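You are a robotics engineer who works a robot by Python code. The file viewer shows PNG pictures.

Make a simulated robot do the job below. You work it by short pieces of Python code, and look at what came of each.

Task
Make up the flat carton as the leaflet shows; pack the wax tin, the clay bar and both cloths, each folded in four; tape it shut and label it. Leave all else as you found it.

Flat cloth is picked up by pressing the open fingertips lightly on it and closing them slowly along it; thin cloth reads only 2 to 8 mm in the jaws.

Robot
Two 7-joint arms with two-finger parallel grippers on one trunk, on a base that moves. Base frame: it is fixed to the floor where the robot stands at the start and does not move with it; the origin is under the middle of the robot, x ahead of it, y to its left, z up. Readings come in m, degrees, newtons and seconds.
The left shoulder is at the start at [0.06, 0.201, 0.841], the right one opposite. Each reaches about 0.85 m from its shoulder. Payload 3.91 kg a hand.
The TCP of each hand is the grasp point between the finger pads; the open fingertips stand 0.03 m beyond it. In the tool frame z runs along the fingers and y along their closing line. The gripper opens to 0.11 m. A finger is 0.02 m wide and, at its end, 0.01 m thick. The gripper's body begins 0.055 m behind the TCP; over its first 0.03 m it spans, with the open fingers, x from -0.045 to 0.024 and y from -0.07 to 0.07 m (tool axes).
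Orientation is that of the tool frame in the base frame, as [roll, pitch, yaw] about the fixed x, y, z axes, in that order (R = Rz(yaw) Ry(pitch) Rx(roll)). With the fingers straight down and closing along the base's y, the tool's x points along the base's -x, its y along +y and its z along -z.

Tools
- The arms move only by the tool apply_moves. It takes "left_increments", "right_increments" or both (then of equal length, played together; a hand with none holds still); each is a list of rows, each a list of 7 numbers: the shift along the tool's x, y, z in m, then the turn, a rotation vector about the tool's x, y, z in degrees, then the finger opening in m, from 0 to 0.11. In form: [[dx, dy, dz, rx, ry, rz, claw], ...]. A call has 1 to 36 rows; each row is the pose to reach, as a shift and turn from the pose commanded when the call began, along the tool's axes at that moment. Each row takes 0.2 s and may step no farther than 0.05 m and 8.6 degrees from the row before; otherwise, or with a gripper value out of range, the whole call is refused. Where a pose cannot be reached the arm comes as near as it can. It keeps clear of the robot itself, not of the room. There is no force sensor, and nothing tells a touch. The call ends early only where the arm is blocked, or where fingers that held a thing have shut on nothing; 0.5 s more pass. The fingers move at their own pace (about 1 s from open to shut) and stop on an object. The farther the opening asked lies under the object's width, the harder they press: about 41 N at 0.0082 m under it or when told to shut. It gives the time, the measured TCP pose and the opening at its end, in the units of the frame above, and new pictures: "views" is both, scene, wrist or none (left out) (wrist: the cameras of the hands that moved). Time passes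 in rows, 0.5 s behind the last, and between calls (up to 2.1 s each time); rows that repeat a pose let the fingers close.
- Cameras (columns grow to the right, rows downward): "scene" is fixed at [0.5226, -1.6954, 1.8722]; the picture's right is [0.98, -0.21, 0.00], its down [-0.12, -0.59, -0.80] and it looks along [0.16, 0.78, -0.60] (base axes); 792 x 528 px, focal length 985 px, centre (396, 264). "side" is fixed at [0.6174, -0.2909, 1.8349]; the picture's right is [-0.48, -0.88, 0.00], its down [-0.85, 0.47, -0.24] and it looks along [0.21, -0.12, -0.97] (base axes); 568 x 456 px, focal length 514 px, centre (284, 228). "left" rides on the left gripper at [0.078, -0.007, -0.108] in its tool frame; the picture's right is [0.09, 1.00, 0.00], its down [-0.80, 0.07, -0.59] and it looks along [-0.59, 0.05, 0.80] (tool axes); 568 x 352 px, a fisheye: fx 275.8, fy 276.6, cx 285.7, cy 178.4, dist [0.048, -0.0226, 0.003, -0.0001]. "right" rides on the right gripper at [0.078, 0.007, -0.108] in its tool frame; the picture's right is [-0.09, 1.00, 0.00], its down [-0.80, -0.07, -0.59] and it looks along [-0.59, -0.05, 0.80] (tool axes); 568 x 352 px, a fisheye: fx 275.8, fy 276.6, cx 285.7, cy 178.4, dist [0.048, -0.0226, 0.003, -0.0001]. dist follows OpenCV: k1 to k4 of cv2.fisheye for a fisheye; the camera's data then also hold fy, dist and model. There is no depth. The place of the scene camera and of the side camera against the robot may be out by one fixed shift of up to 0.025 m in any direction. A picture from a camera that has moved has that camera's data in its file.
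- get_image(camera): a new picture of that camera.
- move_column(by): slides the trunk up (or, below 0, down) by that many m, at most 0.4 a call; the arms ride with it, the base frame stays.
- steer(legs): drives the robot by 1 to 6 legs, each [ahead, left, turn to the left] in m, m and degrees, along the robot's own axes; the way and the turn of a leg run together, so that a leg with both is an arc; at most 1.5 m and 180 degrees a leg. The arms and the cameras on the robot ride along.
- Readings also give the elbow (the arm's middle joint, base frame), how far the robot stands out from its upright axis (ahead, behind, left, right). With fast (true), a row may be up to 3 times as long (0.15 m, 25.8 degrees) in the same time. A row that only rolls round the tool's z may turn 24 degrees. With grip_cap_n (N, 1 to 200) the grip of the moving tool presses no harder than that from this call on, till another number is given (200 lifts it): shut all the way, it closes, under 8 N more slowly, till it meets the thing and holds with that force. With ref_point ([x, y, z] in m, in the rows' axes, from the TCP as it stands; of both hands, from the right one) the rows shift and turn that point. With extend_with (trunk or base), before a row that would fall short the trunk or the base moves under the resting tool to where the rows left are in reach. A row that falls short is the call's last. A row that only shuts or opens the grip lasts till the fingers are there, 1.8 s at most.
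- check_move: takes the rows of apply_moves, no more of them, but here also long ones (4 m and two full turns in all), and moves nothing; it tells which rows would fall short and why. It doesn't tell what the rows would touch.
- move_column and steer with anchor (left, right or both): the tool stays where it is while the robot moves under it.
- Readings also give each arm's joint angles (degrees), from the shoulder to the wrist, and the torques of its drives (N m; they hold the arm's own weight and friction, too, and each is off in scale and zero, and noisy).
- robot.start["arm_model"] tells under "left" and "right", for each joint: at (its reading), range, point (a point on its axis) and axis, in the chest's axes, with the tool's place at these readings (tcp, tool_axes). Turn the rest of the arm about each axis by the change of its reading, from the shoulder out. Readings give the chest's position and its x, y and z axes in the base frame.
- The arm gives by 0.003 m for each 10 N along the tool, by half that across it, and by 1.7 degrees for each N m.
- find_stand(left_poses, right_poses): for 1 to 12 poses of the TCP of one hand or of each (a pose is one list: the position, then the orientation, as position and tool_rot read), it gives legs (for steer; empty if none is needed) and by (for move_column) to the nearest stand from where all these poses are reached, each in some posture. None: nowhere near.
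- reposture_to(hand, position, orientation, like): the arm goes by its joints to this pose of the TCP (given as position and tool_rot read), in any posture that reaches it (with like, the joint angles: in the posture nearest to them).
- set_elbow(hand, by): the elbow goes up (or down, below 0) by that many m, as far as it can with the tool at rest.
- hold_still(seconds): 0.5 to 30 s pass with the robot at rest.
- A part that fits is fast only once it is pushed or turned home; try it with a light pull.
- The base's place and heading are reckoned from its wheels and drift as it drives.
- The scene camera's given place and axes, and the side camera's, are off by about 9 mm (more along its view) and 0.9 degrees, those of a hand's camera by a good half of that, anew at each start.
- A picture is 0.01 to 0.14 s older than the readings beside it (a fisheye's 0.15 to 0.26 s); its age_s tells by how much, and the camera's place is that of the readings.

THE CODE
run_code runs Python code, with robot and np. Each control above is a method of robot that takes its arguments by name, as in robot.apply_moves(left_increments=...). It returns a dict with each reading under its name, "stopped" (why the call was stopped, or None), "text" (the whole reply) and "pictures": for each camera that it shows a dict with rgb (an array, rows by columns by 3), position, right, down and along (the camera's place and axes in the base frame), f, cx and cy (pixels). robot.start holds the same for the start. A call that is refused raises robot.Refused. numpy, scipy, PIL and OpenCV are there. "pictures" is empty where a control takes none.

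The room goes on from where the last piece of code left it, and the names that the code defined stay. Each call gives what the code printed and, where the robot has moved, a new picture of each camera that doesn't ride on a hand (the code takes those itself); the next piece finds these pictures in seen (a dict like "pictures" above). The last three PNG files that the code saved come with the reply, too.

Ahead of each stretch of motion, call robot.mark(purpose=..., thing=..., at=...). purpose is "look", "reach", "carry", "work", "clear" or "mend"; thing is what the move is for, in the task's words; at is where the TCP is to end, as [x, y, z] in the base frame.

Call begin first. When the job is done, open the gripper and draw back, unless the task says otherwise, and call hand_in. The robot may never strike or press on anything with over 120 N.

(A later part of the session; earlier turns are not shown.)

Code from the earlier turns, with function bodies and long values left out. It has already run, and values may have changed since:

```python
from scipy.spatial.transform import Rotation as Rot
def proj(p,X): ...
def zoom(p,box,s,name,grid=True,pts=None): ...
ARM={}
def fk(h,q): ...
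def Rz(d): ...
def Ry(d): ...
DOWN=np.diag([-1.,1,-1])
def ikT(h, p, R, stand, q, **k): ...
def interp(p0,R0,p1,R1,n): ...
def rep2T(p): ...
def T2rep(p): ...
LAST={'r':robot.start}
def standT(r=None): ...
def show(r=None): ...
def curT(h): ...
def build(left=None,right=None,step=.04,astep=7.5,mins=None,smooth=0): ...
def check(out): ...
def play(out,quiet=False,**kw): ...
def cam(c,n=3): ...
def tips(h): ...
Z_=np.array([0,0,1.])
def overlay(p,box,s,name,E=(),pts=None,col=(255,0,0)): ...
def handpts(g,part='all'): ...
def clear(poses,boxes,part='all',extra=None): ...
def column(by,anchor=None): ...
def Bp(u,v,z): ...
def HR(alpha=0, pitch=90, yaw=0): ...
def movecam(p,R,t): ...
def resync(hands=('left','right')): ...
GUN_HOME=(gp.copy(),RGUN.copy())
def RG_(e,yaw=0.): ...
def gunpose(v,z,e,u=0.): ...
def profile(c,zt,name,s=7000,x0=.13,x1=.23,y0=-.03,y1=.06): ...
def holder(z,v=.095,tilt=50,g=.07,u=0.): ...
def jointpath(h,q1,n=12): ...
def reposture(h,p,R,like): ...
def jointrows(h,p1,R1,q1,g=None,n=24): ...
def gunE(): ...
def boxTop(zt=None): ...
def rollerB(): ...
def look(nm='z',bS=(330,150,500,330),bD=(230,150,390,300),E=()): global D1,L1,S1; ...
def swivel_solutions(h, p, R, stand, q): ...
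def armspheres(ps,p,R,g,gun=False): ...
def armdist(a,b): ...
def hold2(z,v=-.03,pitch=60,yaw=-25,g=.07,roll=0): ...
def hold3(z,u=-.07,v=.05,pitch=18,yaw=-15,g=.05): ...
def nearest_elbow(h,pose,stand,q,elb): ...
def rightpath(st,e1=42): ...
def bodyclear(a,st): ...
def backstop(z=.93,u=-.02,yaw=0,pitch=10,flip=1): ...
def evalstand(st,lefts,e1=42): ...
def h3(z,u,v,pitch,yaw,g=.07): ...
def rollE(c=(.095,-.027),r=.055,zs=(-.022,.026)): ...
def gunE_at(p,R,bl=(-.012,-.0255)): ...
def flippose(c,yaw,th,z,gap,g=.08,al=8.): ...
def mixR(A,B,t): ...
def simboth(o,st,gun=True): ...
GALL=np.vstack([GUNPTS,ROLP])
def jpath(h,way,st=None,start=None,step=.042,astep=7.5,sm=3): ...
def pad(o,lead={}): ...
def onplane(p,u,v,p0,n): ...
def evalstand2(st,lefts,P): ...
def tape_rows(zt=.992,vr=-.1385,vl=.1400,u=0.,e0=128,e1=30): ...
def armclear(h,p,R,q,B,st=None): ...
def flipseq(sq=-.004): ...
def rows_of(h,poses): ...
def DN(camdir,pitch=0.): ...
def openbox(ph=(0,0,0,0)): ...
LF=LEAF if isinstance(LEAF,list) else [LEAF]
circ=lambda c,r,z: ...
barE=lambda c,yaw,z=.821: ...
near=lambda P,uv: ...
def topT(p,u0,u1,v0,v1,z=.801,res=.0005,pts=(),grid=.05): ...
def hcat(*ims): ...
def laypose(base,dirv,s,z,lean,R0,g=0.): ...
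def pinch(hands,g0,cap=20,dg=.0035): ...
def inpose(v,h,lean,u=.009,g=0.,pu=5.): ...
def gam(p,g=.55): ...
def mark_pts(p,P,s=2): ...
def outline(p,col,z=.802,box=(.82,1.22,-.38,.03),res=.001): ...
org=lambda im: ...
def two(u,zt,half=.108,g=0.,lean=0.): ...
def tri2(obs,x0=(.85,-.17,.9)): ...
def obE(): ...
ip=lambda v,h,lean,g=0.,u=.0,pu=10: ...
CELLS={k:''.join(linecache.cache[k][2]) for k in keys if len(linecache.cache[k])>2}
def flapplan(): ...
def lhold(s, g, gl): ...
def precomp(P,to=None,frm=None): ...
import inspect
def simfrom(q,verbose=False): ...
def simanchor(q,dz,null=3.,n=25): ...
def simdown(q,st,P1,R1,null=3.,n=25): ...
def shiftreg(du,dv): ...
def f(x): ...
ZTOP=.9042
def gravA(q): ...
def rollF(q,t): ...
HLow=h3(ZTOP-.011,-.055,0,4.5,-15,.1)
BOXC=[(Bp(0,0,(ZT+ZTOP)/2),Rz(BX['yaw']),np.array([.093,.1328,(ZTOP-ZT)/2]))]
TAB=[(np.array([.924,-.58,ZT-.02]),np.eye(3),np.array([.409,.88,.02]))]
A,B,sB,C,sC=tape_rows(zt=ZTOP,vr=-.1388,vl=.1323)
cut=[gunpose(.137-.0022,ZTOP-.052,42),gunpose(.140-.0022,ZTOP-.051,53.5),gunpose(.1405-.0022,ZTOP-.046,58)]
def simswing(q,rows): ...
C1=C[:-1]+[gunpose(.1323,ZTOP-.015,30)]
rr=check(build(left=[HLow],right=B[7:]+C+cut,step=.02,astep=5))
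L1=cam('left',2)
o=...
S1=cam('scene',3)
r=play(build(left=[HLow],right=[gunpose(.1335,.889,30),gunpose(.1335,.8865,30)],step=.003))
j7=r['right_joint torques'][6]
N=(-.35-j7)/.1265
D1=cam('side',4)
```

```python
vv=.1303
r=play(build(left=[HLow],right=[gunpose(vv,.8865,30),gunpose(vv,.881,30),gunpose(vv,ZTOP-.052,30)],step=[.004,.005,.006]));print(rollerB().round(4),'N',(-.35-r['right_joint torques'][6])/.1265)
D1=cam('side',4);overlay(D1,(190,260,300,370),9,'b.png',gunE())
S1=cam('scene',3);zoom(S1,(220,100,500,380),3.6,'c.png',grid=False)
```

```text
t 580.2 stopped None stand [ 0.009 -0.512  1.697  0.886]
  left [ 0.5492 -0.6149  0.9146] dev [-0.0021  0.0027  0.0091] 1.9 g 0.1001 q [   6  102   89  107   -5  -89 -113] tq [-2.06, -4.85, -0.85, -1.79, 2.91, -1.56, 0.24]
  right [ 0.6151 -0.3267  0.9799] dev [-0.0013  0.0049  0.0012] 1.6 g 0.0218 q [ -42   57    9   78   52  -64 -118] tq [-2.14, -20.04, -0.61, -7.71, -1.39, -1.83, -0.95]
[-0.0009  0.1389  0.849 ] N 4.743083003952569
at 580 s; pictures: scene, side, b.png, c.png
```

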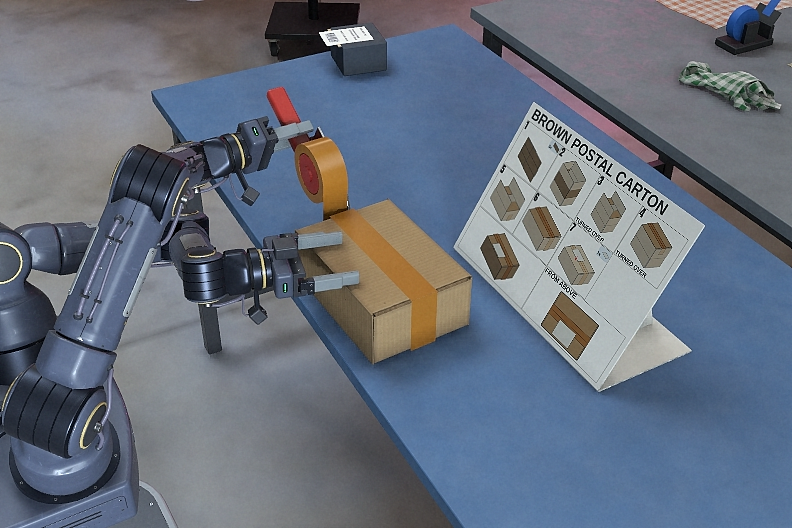

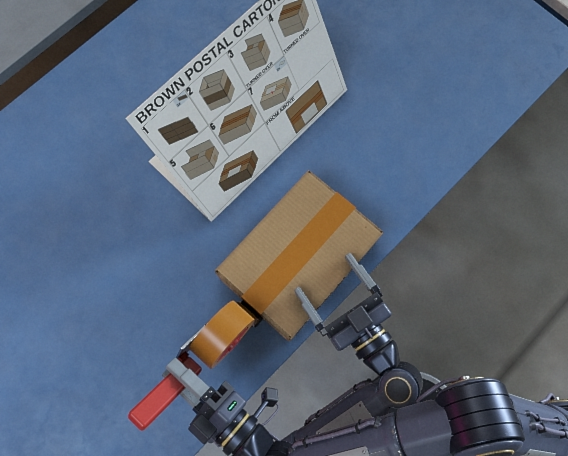

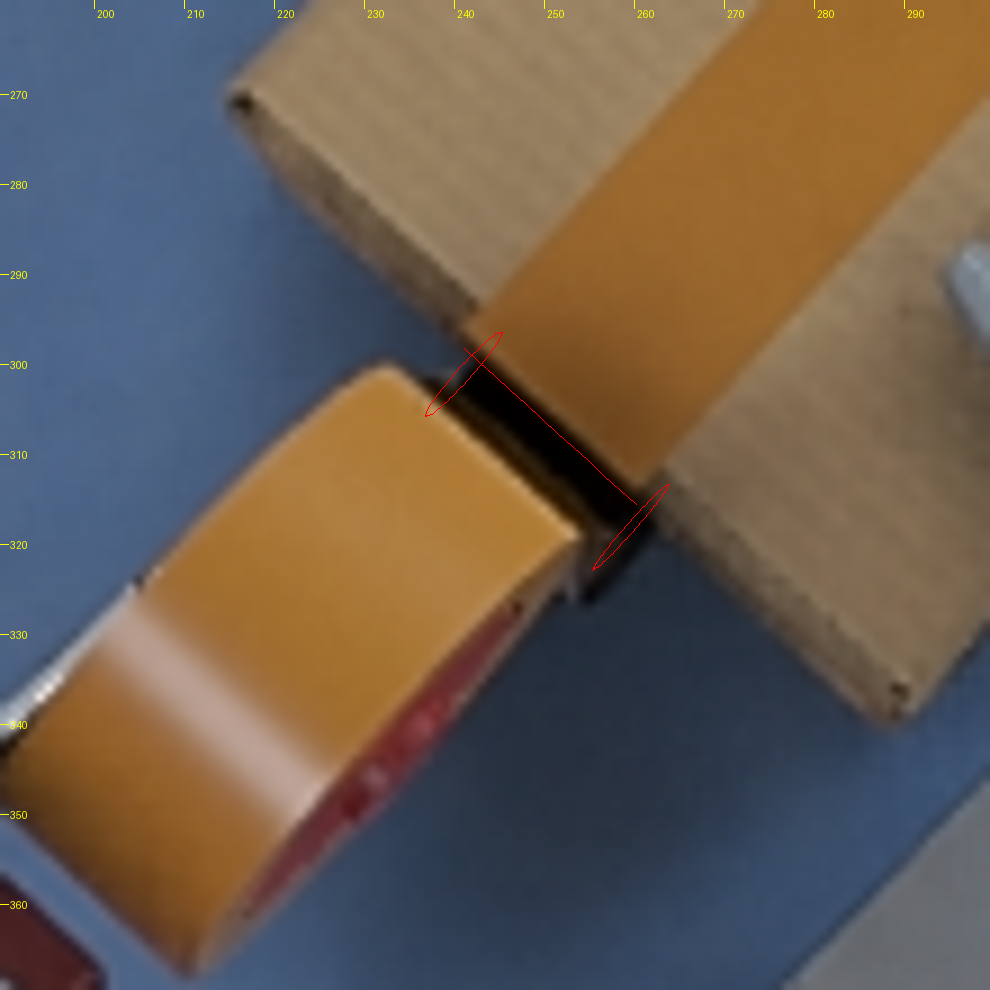

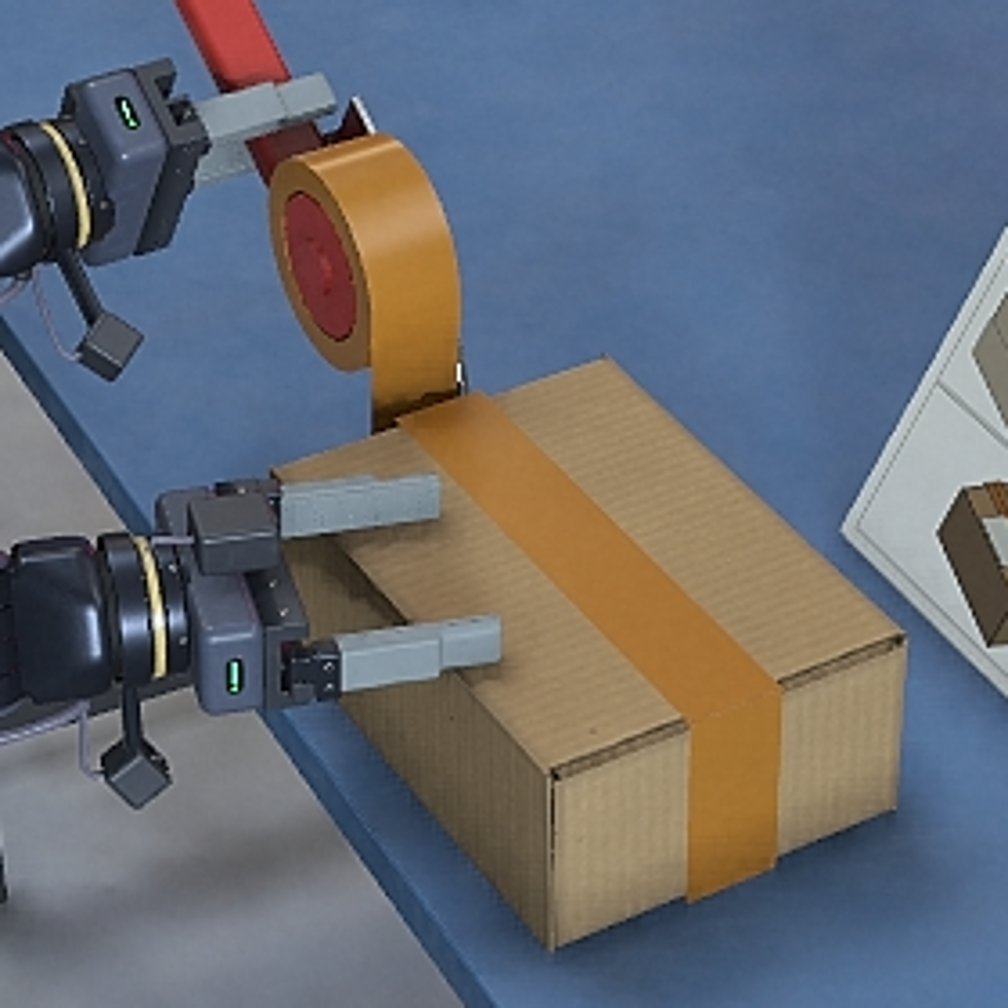

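```python
WR=[gunpose(.1335,ZTOP-.052,42),gunpose(.137,ZTOP-.051,53.5),gunpose(.1375,ZTOP-.046,58)]
robot.mark(purpose='work',thing='cut the tape',at=list(T2rep(WR[-1][0])))
r=play(build(left=[HLow],right=WR,step=.004,astep=[4.5,4,1.6]));print(rollerB().round(4))
WR=[gunpose(.151,ZTOP-.044,54),gunpose(.187,ZTOP-.017,44)]
robot.mark(purpose='clear',thing='tape gun',at=list(T2rep(WR[-1][0])))
r=play(build(left=[HLow],right=WR,astep=6));print(rollerB().round(4))
D1=cam('side',6);overlay(gam(D1,.75),(180,250,310,380),8,'b.png',[],pts=[Bp(-.03,.1328,z) for z in(.9,.88,.86,.84,.8)])
S1=cam('scene',3);zoom(S1,(220,100,500,380),3.6,'c.png',grid=False)
Rr=cam('right',3);zoom(gam(Rr,.8),(0,0,568,352),2,'a.png',grid=False)
```

```text
t 585.7 stopped None stand [ 0.009 -0.512  1.697  0.886]
  left [ 0.5493 -0.615   0.9146] dev [-0.0021  0.0026  0.0091] 1.9 g 0.1001 q [   6  102   89  107   -5  -89 -113] tq [-2.2, -4.54, -0.96, -1.67, 2.98, -1.47, 0.25]
  right [ 0.6194 -0.3997  1.0459] dev [-0.001   0.0025  0.0013] 1.1 g 0.0218 q [-35  44  14  86  51 -60 -96] tq [-3.23, -18.2, 1.31, -8.2, -1.73, -1.34, -0.87]
[-0.0006  0.1437  0.858 ]
t 587.4 stopped None stand [ 0.009 -0.512  1.697  0.886]
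  left [ 0.5493 -0.6151  0.9145] dev [-0.0021  0.0025  0.009 ] 1.9 g 0.1001 q [   6  102   89  107   -5  -89 -113] tq [-2.23, -4.68, -0.89, -1.69, 2.98, -1.47, 0.23]
  right [ 0.6148 -0.3099  1.0488] dev [-0.0004  0.0004  0.0004] 0.2 g 0.0218 q [ -44   55   12   69   58  -61 -118] tq [-4.46, -20.19, 1.62, -8.31, -1.86, -0.54, -0.24]
[0.0003 0.1871 0.8878]
at 587 s; pictures: scene, side, b.png, c.png, a.png
```

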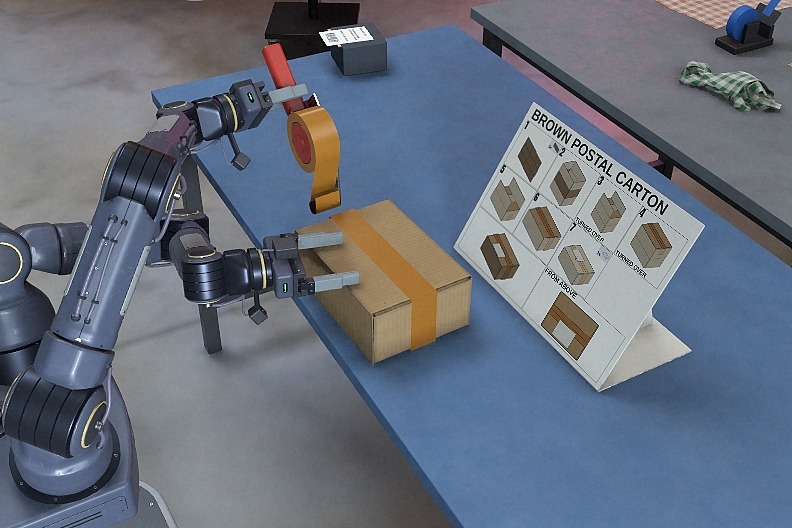

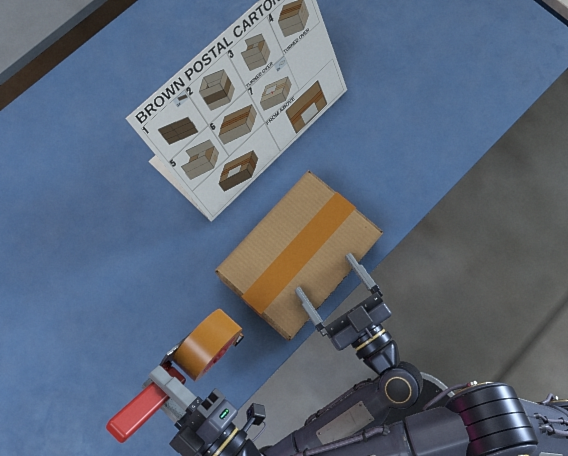

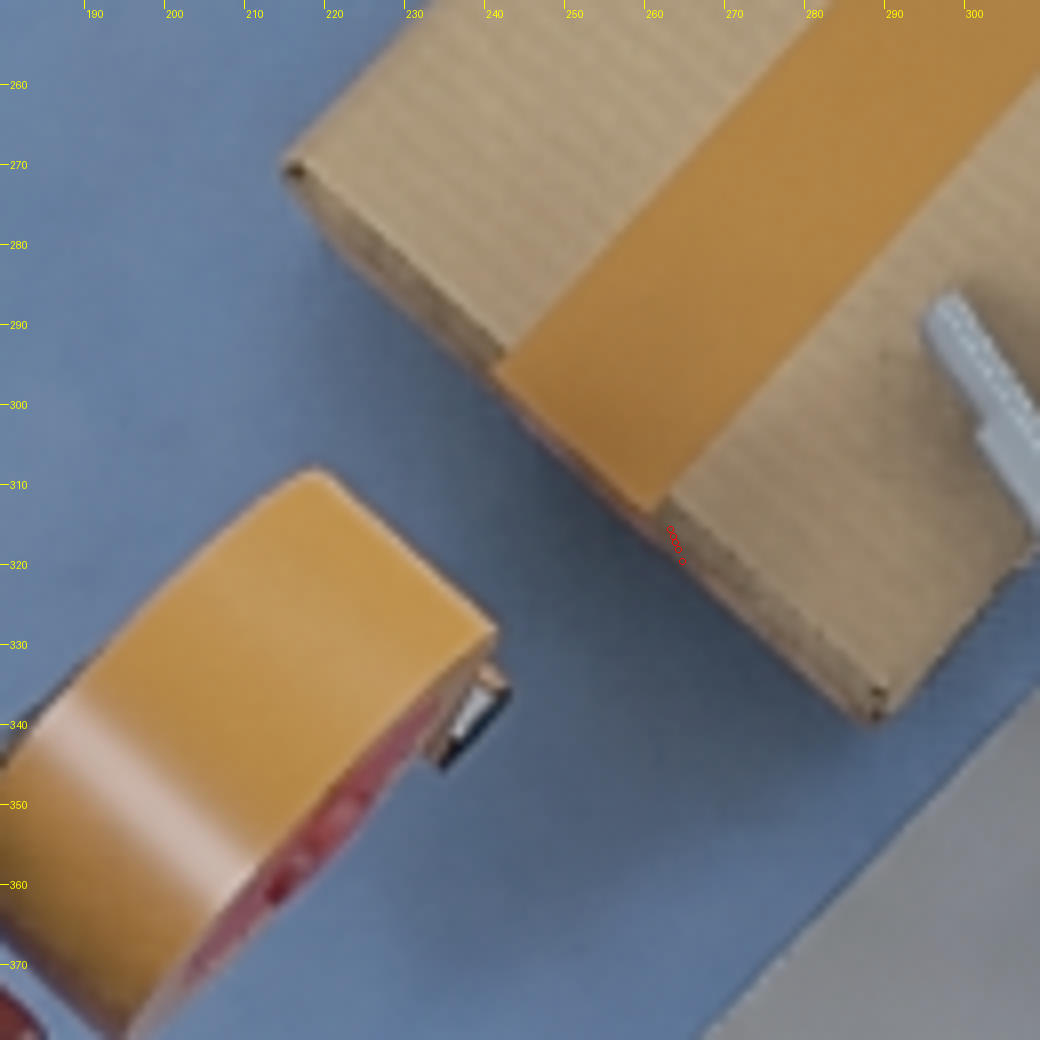

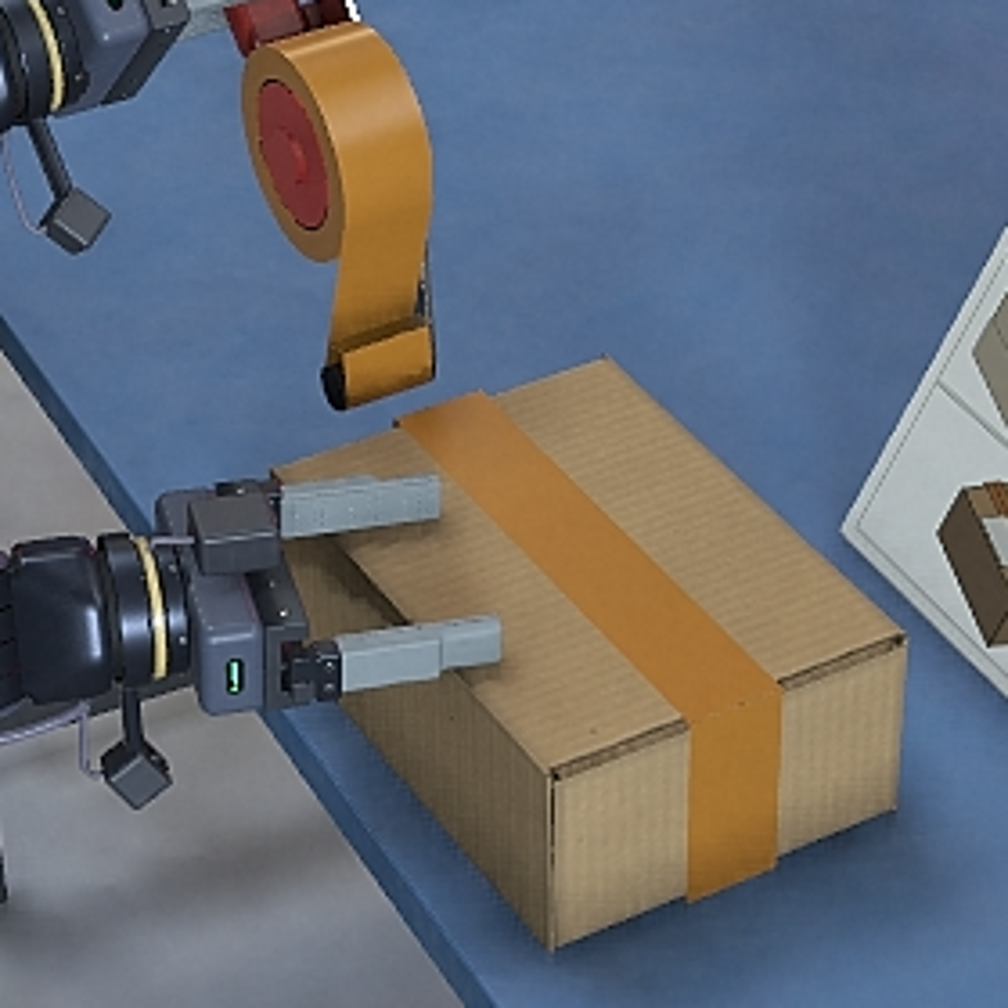

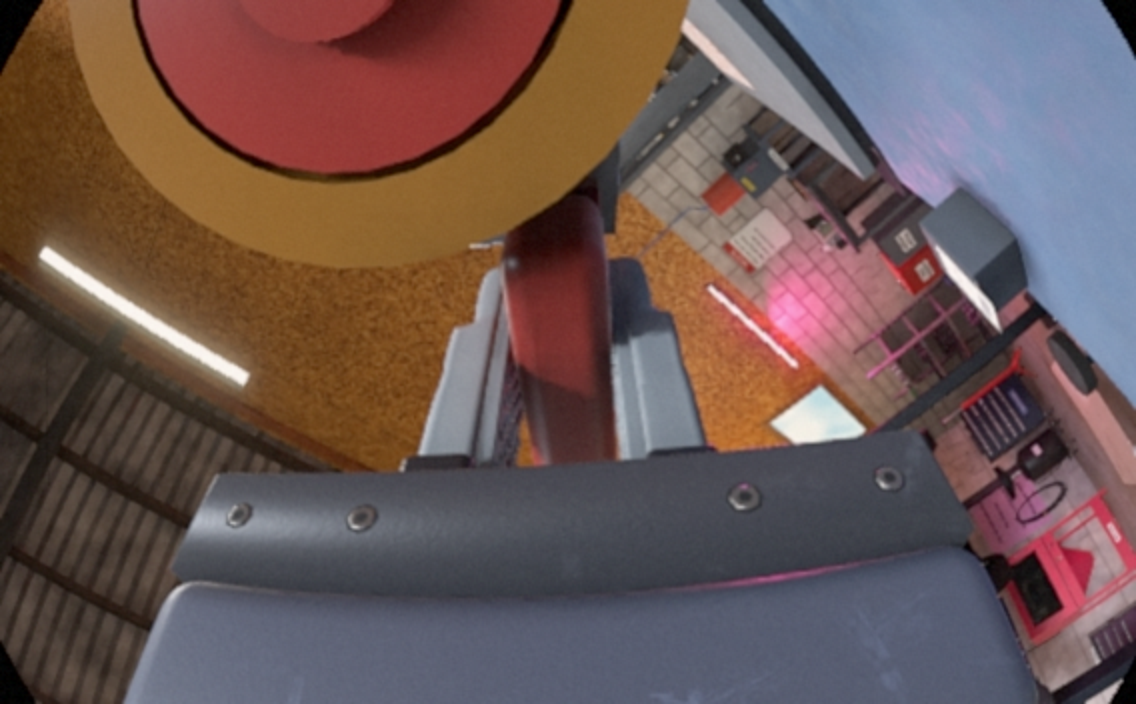

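```python
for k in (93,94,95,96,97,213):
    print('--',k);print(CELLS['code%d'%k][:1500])
S1=cam('scene',8);D1=cam('side',8)
zoom(S1,(460,200,640,370),6,'a.png',grid=False);zoom(D1,(190,50,350,210),6.5,'b.png',grid=False);zoom(S1,(300,10,410,90),10,'c.png')
```

```text
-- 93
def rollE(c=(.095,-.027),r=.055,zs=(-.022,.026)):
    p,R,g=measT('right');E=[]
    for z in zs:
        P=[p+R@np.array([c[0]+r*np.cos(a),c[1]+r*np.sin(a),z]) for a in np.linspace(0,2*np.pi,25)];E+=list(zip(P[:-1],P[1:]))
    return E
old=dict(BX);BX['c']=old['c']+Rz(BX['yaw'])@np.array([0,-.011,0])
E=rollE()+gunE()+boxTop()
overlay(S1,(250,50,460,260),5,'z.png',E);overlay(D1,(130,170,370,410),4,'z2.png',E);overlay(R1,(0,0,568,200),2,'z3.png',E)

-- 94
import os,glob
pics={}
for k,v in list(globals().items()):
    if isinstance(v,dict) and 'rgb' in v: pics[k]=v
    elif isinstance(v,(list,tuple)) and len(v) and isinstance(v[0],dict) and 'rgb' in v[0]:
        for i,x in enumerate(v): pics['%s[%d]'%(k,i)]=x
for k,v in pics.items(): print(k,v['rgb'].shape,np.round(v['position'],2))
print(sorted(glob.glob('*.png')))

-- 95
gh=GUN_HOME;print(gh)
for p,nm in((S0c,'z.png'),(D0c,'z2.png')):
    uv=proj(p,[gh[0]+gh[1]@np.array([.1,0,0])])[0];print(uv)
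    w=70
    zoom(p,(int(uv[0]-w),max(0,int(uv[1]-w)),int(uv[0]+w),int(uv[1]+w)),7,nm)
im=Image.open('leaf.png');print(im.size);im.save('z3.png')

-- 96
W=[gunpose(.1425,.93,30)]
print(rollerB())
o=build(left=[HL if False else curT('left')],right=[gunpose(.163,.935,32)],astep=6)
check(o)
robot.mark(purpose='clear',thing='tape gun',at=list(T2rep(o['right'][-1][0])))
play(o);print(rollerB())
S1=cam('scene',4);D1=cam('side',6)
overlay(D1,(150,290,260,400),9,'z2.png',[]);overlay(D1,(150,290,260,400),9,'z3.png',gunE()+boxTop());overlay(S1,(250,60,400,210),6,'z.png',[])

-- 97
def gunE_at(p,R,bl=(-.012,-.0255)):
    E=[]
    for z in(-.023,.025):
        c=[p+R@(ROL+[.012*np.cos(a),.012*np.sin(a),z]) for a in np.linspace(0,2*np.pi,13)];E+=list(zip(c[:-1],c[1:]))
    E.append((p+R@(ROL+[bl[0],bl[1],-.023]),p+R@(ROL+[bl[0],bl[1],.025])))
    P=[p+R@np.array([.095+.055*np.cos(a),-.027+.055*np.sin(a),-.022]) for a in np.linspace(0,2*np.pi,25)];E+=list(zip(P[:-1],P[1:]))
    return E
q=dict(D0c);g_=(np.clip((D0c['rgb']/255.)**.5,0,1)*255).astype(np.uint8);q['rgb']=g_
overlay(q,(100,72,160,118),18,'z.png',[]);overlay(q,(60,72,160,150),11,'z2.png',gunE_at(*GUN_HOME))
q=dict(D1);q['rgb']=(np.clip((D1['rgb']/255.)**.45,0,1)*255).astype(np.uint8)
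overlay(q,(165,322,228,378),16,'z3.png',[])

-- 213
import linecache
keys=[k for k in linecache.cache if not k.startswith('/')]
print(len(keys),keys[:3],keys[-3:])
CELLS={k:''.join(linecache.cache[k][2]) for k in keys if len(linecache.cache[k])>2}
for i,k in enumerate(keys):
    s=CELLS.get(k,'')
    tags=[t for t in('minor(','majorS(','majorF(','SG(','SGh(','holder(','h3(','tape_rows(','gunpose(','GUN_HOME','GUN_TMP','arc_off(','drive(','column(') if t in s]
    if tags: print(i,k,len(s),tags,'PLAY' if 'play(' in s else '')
at 587 s; pictures: a.png, b.png, c.png
```

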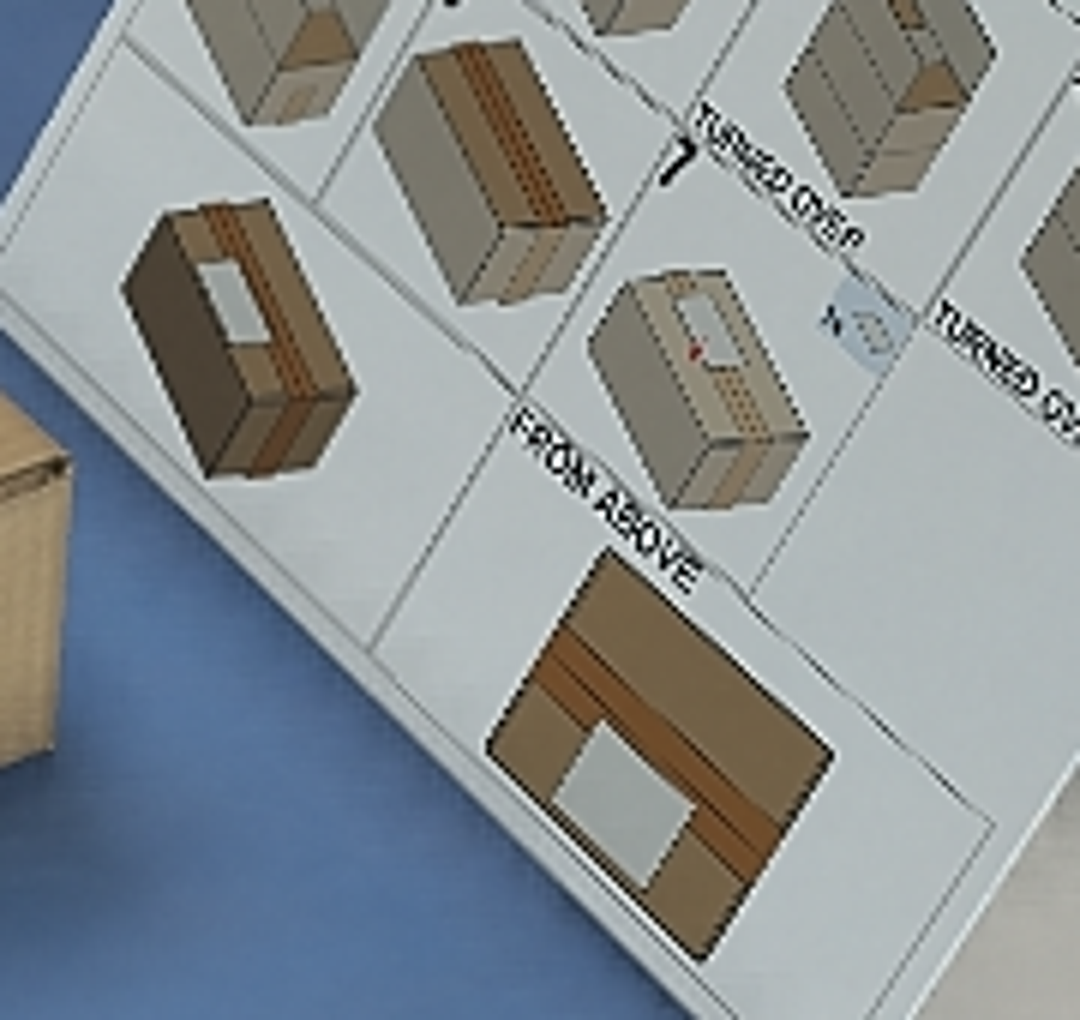

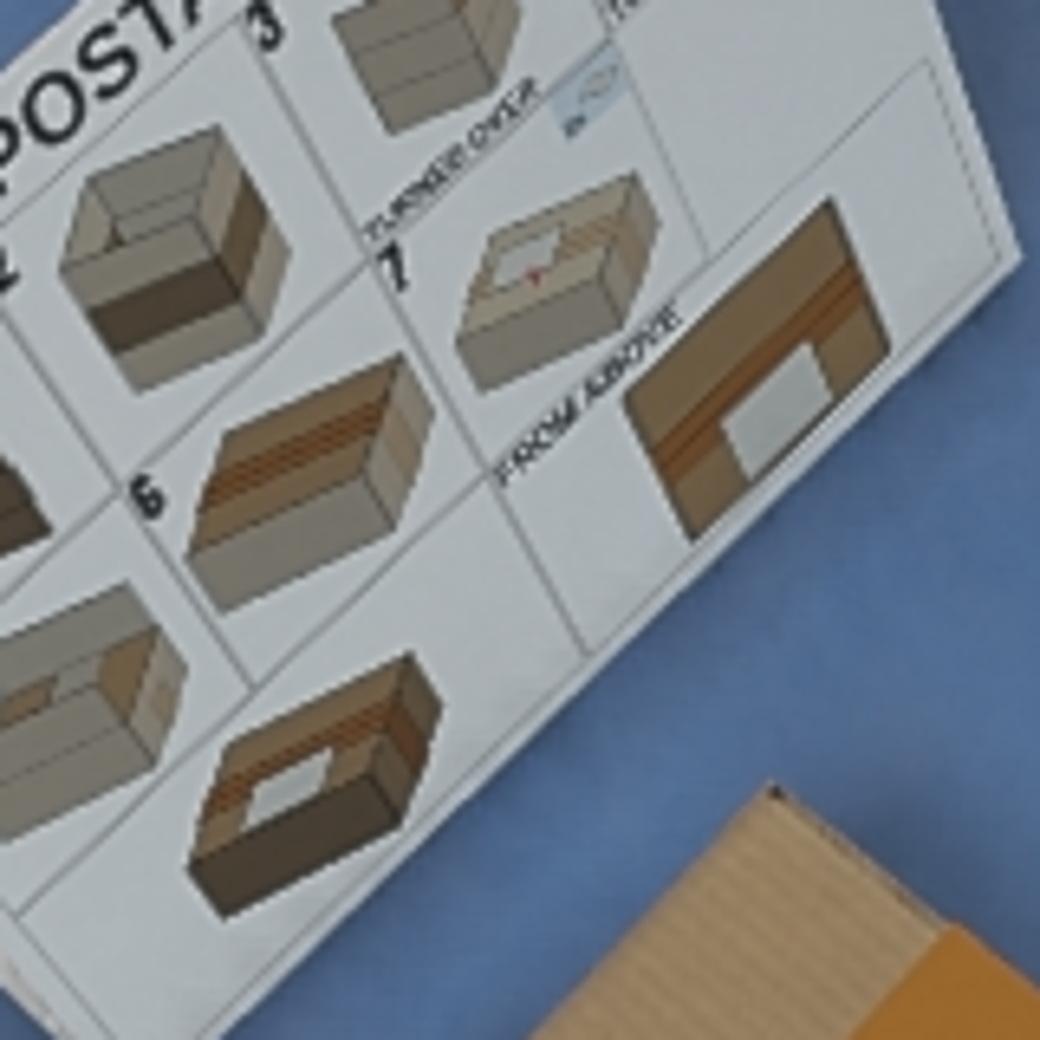

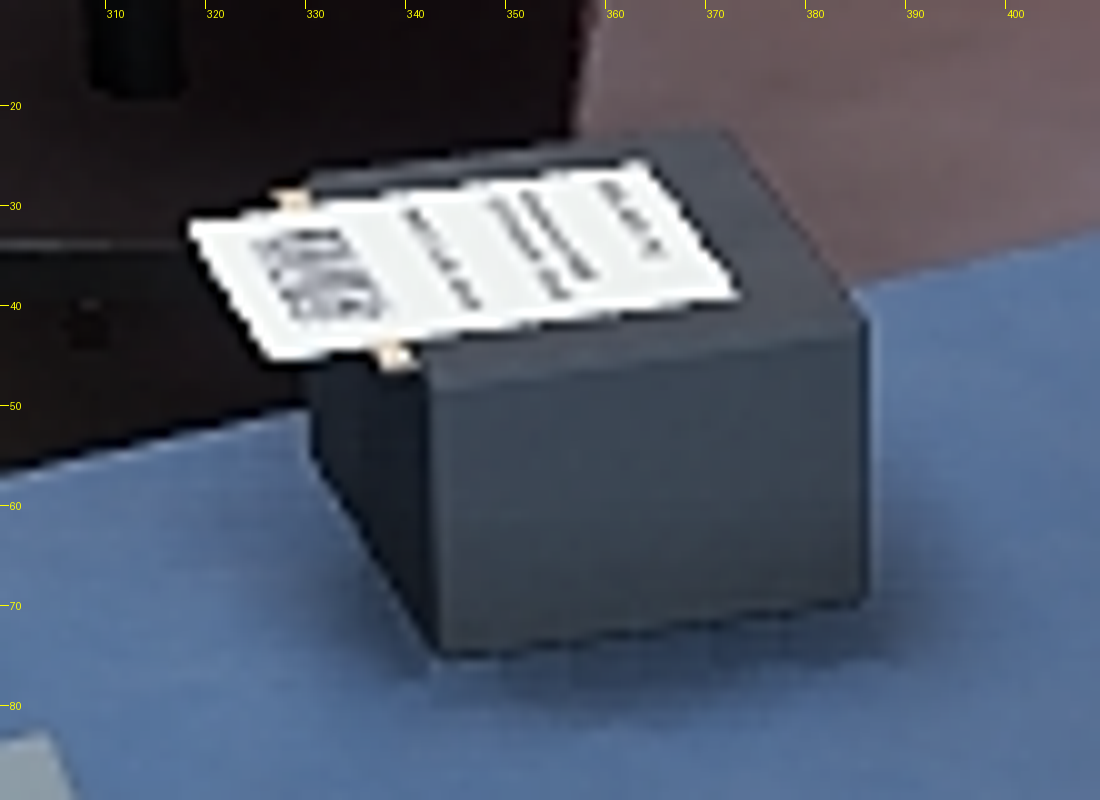

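```python
ST_G=(.42,-.095,20.,1.135)
def sim0(h,rows,st,q,sub=2):
    q=np.array(q,float);Q=[];em=0;PS=[]
    p0_,R0_,_,_=fk(h,q);p0_=Rz(st[2])@p0_+[st[0],st[1],st[3]];R0_=Rz(st[2])@R0_
    for p,R,g in rows:
        for pp,RR in interp(p0_,R0_,np.array(p,float),R,sub): q,e,ps=ikT(h,pp,RR,st,q,it=30);em=max(em,e)
        p0_,R0_=np.array(p,float),R;Q.append(q);PS.append(ps)
    Q=np.array(Q);lim=ARM[h]['lim'];mar=np.minimum(Q-lim[:,0],lim[:,1]-Q).min()
    return Q,PS,em,mar
for qg in([0,60,0,40,0,60,-90],[40,60,40,40,140,-60,90],[-20,60,-40,40,-140,-60,90]):
    print(qg)
    for q,ps in swivel_solutions('right',*GUN_HOME,ST_G,np.array(qg,float))[::2]: print('  ',q.round(0),ps[3].round(2),round(armclear('right',*GUN_HOME,q,LF+TAB,ST_G),3))
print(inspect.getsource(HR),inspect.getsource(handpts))
```

```text
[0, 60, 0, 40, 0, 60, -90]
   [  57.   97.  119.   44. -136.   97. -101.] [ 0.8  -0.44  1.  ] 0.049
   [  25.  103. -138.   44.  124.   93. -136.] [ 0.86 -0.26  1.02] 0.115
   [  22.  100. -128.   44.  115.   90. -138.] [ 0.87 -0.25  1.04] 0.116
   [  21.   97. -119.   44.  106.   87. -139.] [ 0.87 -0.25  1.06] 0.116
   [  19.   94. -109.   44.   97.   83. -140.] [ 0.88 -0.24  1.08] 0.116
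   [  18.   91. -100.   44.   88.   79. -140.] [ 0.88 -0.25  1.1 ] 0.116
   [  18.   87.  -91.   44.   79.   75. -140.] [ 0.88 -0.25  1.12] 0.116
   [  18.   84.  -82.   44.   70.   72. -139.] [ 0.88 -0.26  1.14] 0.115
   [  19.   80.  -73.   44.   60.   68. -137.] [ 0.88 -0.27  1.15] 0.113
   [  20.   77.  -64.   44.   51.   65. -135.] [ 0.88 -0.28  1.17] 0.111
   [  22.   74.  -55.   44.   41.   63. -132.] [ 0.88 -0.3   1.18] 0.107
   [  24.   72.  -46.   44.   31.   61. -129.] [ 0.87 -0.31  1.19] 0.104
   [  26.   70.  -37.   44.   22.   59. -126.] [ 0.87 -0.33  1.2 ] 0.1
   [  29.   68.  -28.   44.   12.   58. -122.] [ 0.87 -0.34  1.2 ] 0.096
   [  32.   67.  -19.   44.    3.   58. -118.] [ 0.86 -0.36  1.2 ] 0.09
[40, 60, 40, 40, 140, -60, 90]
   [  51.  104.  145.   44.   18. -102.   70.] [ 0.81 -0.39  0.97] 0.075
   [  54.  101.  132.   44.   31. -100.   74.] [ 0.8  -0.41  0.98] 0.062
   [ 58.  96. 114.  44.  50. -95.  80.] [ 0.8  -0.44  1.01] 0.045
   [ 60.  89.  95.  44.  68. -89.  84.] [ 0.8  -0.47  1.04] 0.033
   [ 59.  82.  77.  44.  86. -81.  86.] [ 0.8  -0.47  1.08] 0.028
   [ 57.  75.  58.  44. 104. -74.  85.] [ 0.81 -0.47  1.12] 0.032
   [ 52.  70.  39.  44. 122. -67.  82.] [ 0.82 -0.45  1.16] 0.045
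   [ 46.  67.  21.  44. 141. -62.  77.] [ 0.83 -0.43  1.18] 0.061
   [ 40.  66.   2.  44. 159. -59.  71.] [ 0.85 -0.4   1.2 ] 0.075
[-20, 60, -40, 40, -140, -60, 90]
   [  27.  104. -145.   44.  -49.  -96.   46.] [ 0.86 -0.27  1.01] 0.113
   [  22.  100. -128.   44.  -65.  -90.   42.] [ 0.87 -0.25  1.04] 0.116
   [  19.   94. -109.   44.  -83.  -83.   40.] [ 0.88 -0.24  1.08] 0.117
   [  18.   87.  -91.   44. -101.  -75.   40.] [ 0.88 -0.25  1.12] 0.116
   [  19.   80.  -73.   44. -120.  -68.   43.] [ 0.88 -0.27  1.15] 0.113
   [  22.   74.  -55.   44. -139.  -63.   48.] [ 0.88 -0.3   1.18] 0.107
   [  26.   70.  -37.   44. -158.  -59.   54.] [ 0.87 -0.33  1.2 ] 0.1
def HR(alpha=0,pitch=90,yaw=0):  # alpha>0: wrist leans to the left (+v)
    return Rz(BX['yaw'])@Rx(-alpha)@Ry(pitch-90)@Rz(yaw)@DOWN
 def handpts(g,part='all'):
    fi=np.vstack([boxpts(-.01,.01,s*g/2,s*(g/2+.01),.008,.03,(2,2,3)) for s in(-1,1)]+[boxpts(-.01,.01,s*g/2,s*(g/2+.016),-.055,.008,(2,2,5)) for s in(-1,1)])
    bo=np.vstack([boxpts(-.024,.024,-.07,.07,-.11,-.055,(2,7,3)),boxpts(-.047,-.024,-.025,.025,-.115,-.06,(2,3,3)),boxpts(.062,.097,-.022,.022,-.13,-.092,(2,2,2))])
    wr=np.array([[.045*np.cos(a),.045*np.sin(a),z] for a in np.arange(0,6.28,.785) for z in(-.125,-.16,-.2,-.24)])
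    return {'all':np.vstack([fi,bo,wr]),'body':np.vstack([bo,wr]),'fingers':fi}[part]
at 587 s; pictures: none, as the robot has not moved
```

```python
def RH(psi,pitch=0.): return Rz(psi)@Ry(pitch)@np.array([[0,0,1.],[1,0,0],[0,1,0]])
st0=standT();st1=(st0[0],st0[1],st0[2],1.135);dzc=1.135-st0[3]
upz=lambda P:(P[0]+Z_*dzc,P[1],P[2])
CAR=precomp((np.array([1.02,-.29,1.19]),Rz(14)@Ry(-18)@Rz(90)@DOWN,0.),to=ST_G,frm=st1);print(CAR[0])
qR=np.array(LAST['r']['right_joint angles']);qL=np.array(LAST['r']['left_joint angles'])
qc=ikT('right',*CAR[:2],st1,np.array([10,50,-20,60,20,50,-100.]),null=3.)[0]
sR=upz(curT('right'));sL=upz(curT('left'))
g_=lambda v,z,e,u=0:upz(gunpose(v,z,e,u))
oR=jpath('right',[(*g_(.17,.955,46),None),(*g_(.03,.975,45,-.01),None),(*CAR,qc)],st=st1,start=(*sR,qR))
LV=(np.array([.52,-.35,1.05]),RH(-30,8),.05)
def rowsfrom(s,way,step=.04,astep=7,sm=1):
    out=[];cur=s
    for w in way:
        k=max(1,int(np.ceil(max(np.linalg.norm(w[0]-cur[0])/step,np.degrees(Rot.from_matrix(w[1]@cur[1].T).magnitude())/astep))))
        out+=[(p,R,cur[2]+(w[2]-cur[2])*(j+1)/k) for j,(p,R) in enumerate(interp(cur[0],cur[1],w[0],w[1],k))];cur=w
    for _ in range(sm):
        o_=[s]+out;out=[((o_[i-1][0]+2*o_[i][0]+o_[i+1][0])/4,Rot.from_matrix([o_[i-1][1],o_[i][1],o_[i][1],o_[i+1][1]]).mean().as_matrix(),o_[i][2]) for i in range(1,len(o_)-1)]+[o_[-1]]
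    return out
oL=rowsfrom(sL,[(np.array([.535,-.52,1.09]),mixR(sL[1],LV[1],.3),.08),LV],step=.03,astep=6)
o=pad({'left':oL,'right':oR})
QL,PL,eL,mL=sim0('left',o['left'],st1,qL);QR,PR,eR,mR=sim0('right',o['right'],st1,qR)
print(len(oL),len(oR),eL,mL,eR,mR);print(QL[::4].round(0),QL[-1].round(0),PL[-1][3]);print(QR[::4].round(0),QR[-1].round(0),PR[-1][3])
print([round(float(armdist(armspheres(a,*x),armspheres(b,y[0],y[1],.022,True))),3) for a,b,x,y in zip(PL,PR,o['left'],o['right'])])
print(clear(o['right'],BOXC+LF,extra=GALL).min(),clear(o['left'],BOXC+LF).min())
```

```text
[ 0.5176 -0.8855  1.19  ]
right 19 rows [[-44.0, 56.0, 12.0, 68.0, 58.0, -61.0, -118.0], [-44.0, 50.0, 12.0, 64.0, 65.0, -57.0, -127.0], [-34.0, 30.0, 9.0, 85.0, 61.0, -48.0, -121.0], [-12.0, 14.0, -31.0, 83.0, -8.0, 60.0, -102.0]]
16 19 1.5678629580649712e-06 15.993824789879568 0.00017981578040783712 37.25780051569609
[[  11.  102.   86.  109.   -4.  -86. -116.]
 [  30.   94.   74.  121.   -6.  -75. -127.]
 [  42.   81.   66.  127.   -8.  -60. -136.]
 [  54.   68.   61.  128.  -16.  -43. -144.]
 [  62.   61.   60.  126.  -27.  -31. -148.]] [  62.   61.   60.  126.  -27.  -31. -148.] [ 0.1934 -0.0037  1.1995]
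[[ -43.   53.   13.   66.   61.  -59. -123.]
 [ -32.   32.   12.   83.   58.  -46. -122.]
 [ -21.   23.   -2.   85.   52.   -4. -135.]
 [ -37.   23.  -45.   84.   36.   31. -124.]
 [ -36.   23.  -60.   84.   19.   52. -117.]] [ -35.   23.  -67.   83.   11.   61. -116.] [ 0.1832 -0.7426  1.4537]
[0.102, 0.114, 0.11, 0.125, 0.151, 0.171, 0.186, 0.197, 0.205, 0.217, 0.239, 0.24, 0.251, 0.272, 0.273, 0.273, 0.273, 0.273, 0.273]
0.26 0.125
at 587 s; pictures: none, as the robot has not moved
```

```python
LAB=dict(c=np.array([.911,.187,.876]),yaw=-10.4,L=.113,W=.074)   # c: near right corner
def labp(s,w,z=0.): return LAB['c']+Rz(LAB['yaw'])@np.array([s,w,z])
REL=50.
def labgrip(back=0.,up=0.,g=.03,pitch=3.):
    R=RH(LAB['yaw']+REL,pitch);return (labp(.018,.022)-R[:,2]*(.03+back)+Z_*up,R,g)
LVg=precomp(LV,to=st1,frm=ST_G);print(LVg[0])
rows=rowsfrom(LVg,[labgrip(.07,.06,pitch=12),labgrip(.05),labgrip()])
Q,PS,e,m=sim0('left',rows,ST_G,QL[-1]);print(e,m,Q[::3].round(0),Q[-1].round(0),PS[-1][3].round(2),armclear('left',*labgrip()[:2],Q[-1],TAB,ST_G))
for q,ps in swivel_solutions('left',*labgrip()[:2],ST_G,Q[-1])[::2]: print('  ',q.round(0),ps[3].round(2),round(armclear('left',*labgrip()[:2],q,TAB,ST_G),3))
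CARg=(np.array([1.02,-.29,1.19]),Rz(14)@Ry(-18)@Rz(90)@DOWN,0.)
rows=rowsfrom(CARg,[(np.array([1.10,-.37,1.03]),Rz(9.3)@Ry(-5)@Rz(90)@DOWN,0.),(GUN_HOME[0]+Z_*.06,GUN_HOME[1],0.),(*GUN_HOME,0.)])
Q2,PS2,e,m=sim0('right',rows,ST_G,QR[-1]);print(e,m,Q2[::3].round(0),Q2[-1].round(0),clear(rows,LF,extra=GALL))
print(LF)
```

```text
[0.8541 0.2191 1.05  ]
0.006676230396271198 2.0 [[  56.   62.   55.  129.  -20.  -45. -152.]
 [  39.   76.   50.  131.   -8.  -83. -161.]
 [  26.   92.   51.  122.   -3. -111. -162.]
 [  31.  110.   47.  105.  -26. -110. -165.]] [  32.  108.   48.   97.  -25. -102. -162.] [0.62 0.32 0.98] 0.03142139669838579
   [  37.  114.   53.   98.  -33.  -98. -169.] [0.59 0.32 0.94] 0.031
   [  27.  104.   42.   98.  -18. -105. -155.] [0.64 0.32 1.01] 0.031
   [  16.   96.   31.   98.   -2. -107. -140.] [0.68 0.3  1.07] 0.031
   [   4.   90.   19.   98.   14. -106. -126.] [0.71 0.25 1.13] 0.031
   [-55. 103. -42.  98.  69. -59. -77.] [ 0.68 -0.08  1.16] 0.031
   [-49.  98. -35.  98.  64. -67. -81.] [ 0.7  -0.05  1.18] 0.031
   [-43.  94. -29.  98.  59. -74. -85.] [ 0.71 -0.01  1.19] 0.031
   [-36.  91. -22.  98.  53. -81. -89.] [0.73 0.03 1.2 ] 0.031
5.289726177049709e-06 41.74188677114127 [[ -26.   28.  -63.   81.   16.   61. -119.]
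 [  -4.   44.  -55.   68.   25.   64. -124.]
 [  11.   57.  -50.   57.   29.   64. -128.]
 [  22.   69.  -47.   46.   31.   63. -129.]] [  24.   72.  -46.   44.   32.   61. -129.] [0.124 0.111 0.11  0.118 0.132 0.147 0.157 0.173 0.191 0.207 0.222]
[(array([ 0.894 , -0.7618,  0.931 ]), array([[ 0.0611,  0.5065, -0.8601],
       [-0.9981,  0.0301, -0.0532],
       [-0.0011,  0.8617,  0.5074]]), array([0.2113, 0.1505, 0.003 ]))]
at 587 s; pictures: none, as the robot has not moved
```

```python
robot.mark(purpose='carry',thing='tape gun (back to its place)',at=list(T2rep(GUN_HOME[0])))
r=column(dzc)
o=pad({'left':oL,'right':oR})
rr=check(o);assert 'every row' in rr['text']
r=play(o)
L1=cam('left',6);S1=cam('scene',4);D1=cam('side',4)
uv=proj(L1,Bp(0,.133,.86))[0];print(uv)
overlay(gam(L1,.8),(int(uv[0]-120),max(0,int(uv[1]-100)),int(uv[0]+120),int(uv[1]+100)),5,'a.png',[],pts=[Bp(s*.03,.1328,z) for s in(-1,1) for z in(.904,.88,.86,.84,.8)])
zoom(S1,(270,170,500,380),4.5,'c.png',grid=False)
```

```text
t 591.0 stopped None stand [ 0.009 -0.512  1.697  1.134]
  left [ 0.5504 -0.6158  1.155 ] dev [-0.001   0.0018  0.0011] 0.1 g 0.1001 q [   6  103   90  107   -4  -89 -113] tq [-6.16, -13.22, 5.46, 1.08, -1.08, 0.28, 0.08]
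  right [ 0.6158 -0.3098  1.2971] dev [0.0007 0.0005 0.0003] 0.2 g 0.0218 q [ -43   55   13   69   58  -62 -118] tq [-5.33, -20.26, 2.1, -8.64, -1.73, -0.54, -0.34]
19 rows: every row is in reach
t 596.0 stopped None stand [ 0.009 -0.512  1.697  1.135]
  left [ 0.5197 -0.3497  1.051 ] dev [-0.0003  0.0003  0.001 ] 0.2 g 0.0502 q [  63   60   61  128  -27  -31 -148] tq [-4.09, -11.38, 4.77, -0.6, -0.52, -0.85, 0.06]
  right [ 0.5173 -0.8853  1.1925] dev [-0.0003  0.0002  0.0025] 0.1 g 0.0218 q [ -37   22  -68   84   10   61 -115] tq [-3.98, -6.16, -0.43, -9.15, -0.07, -0.77, -0.11]
[145.288  118.8871]
at 596 s; pictures: scene, side, a.png, c.png
```

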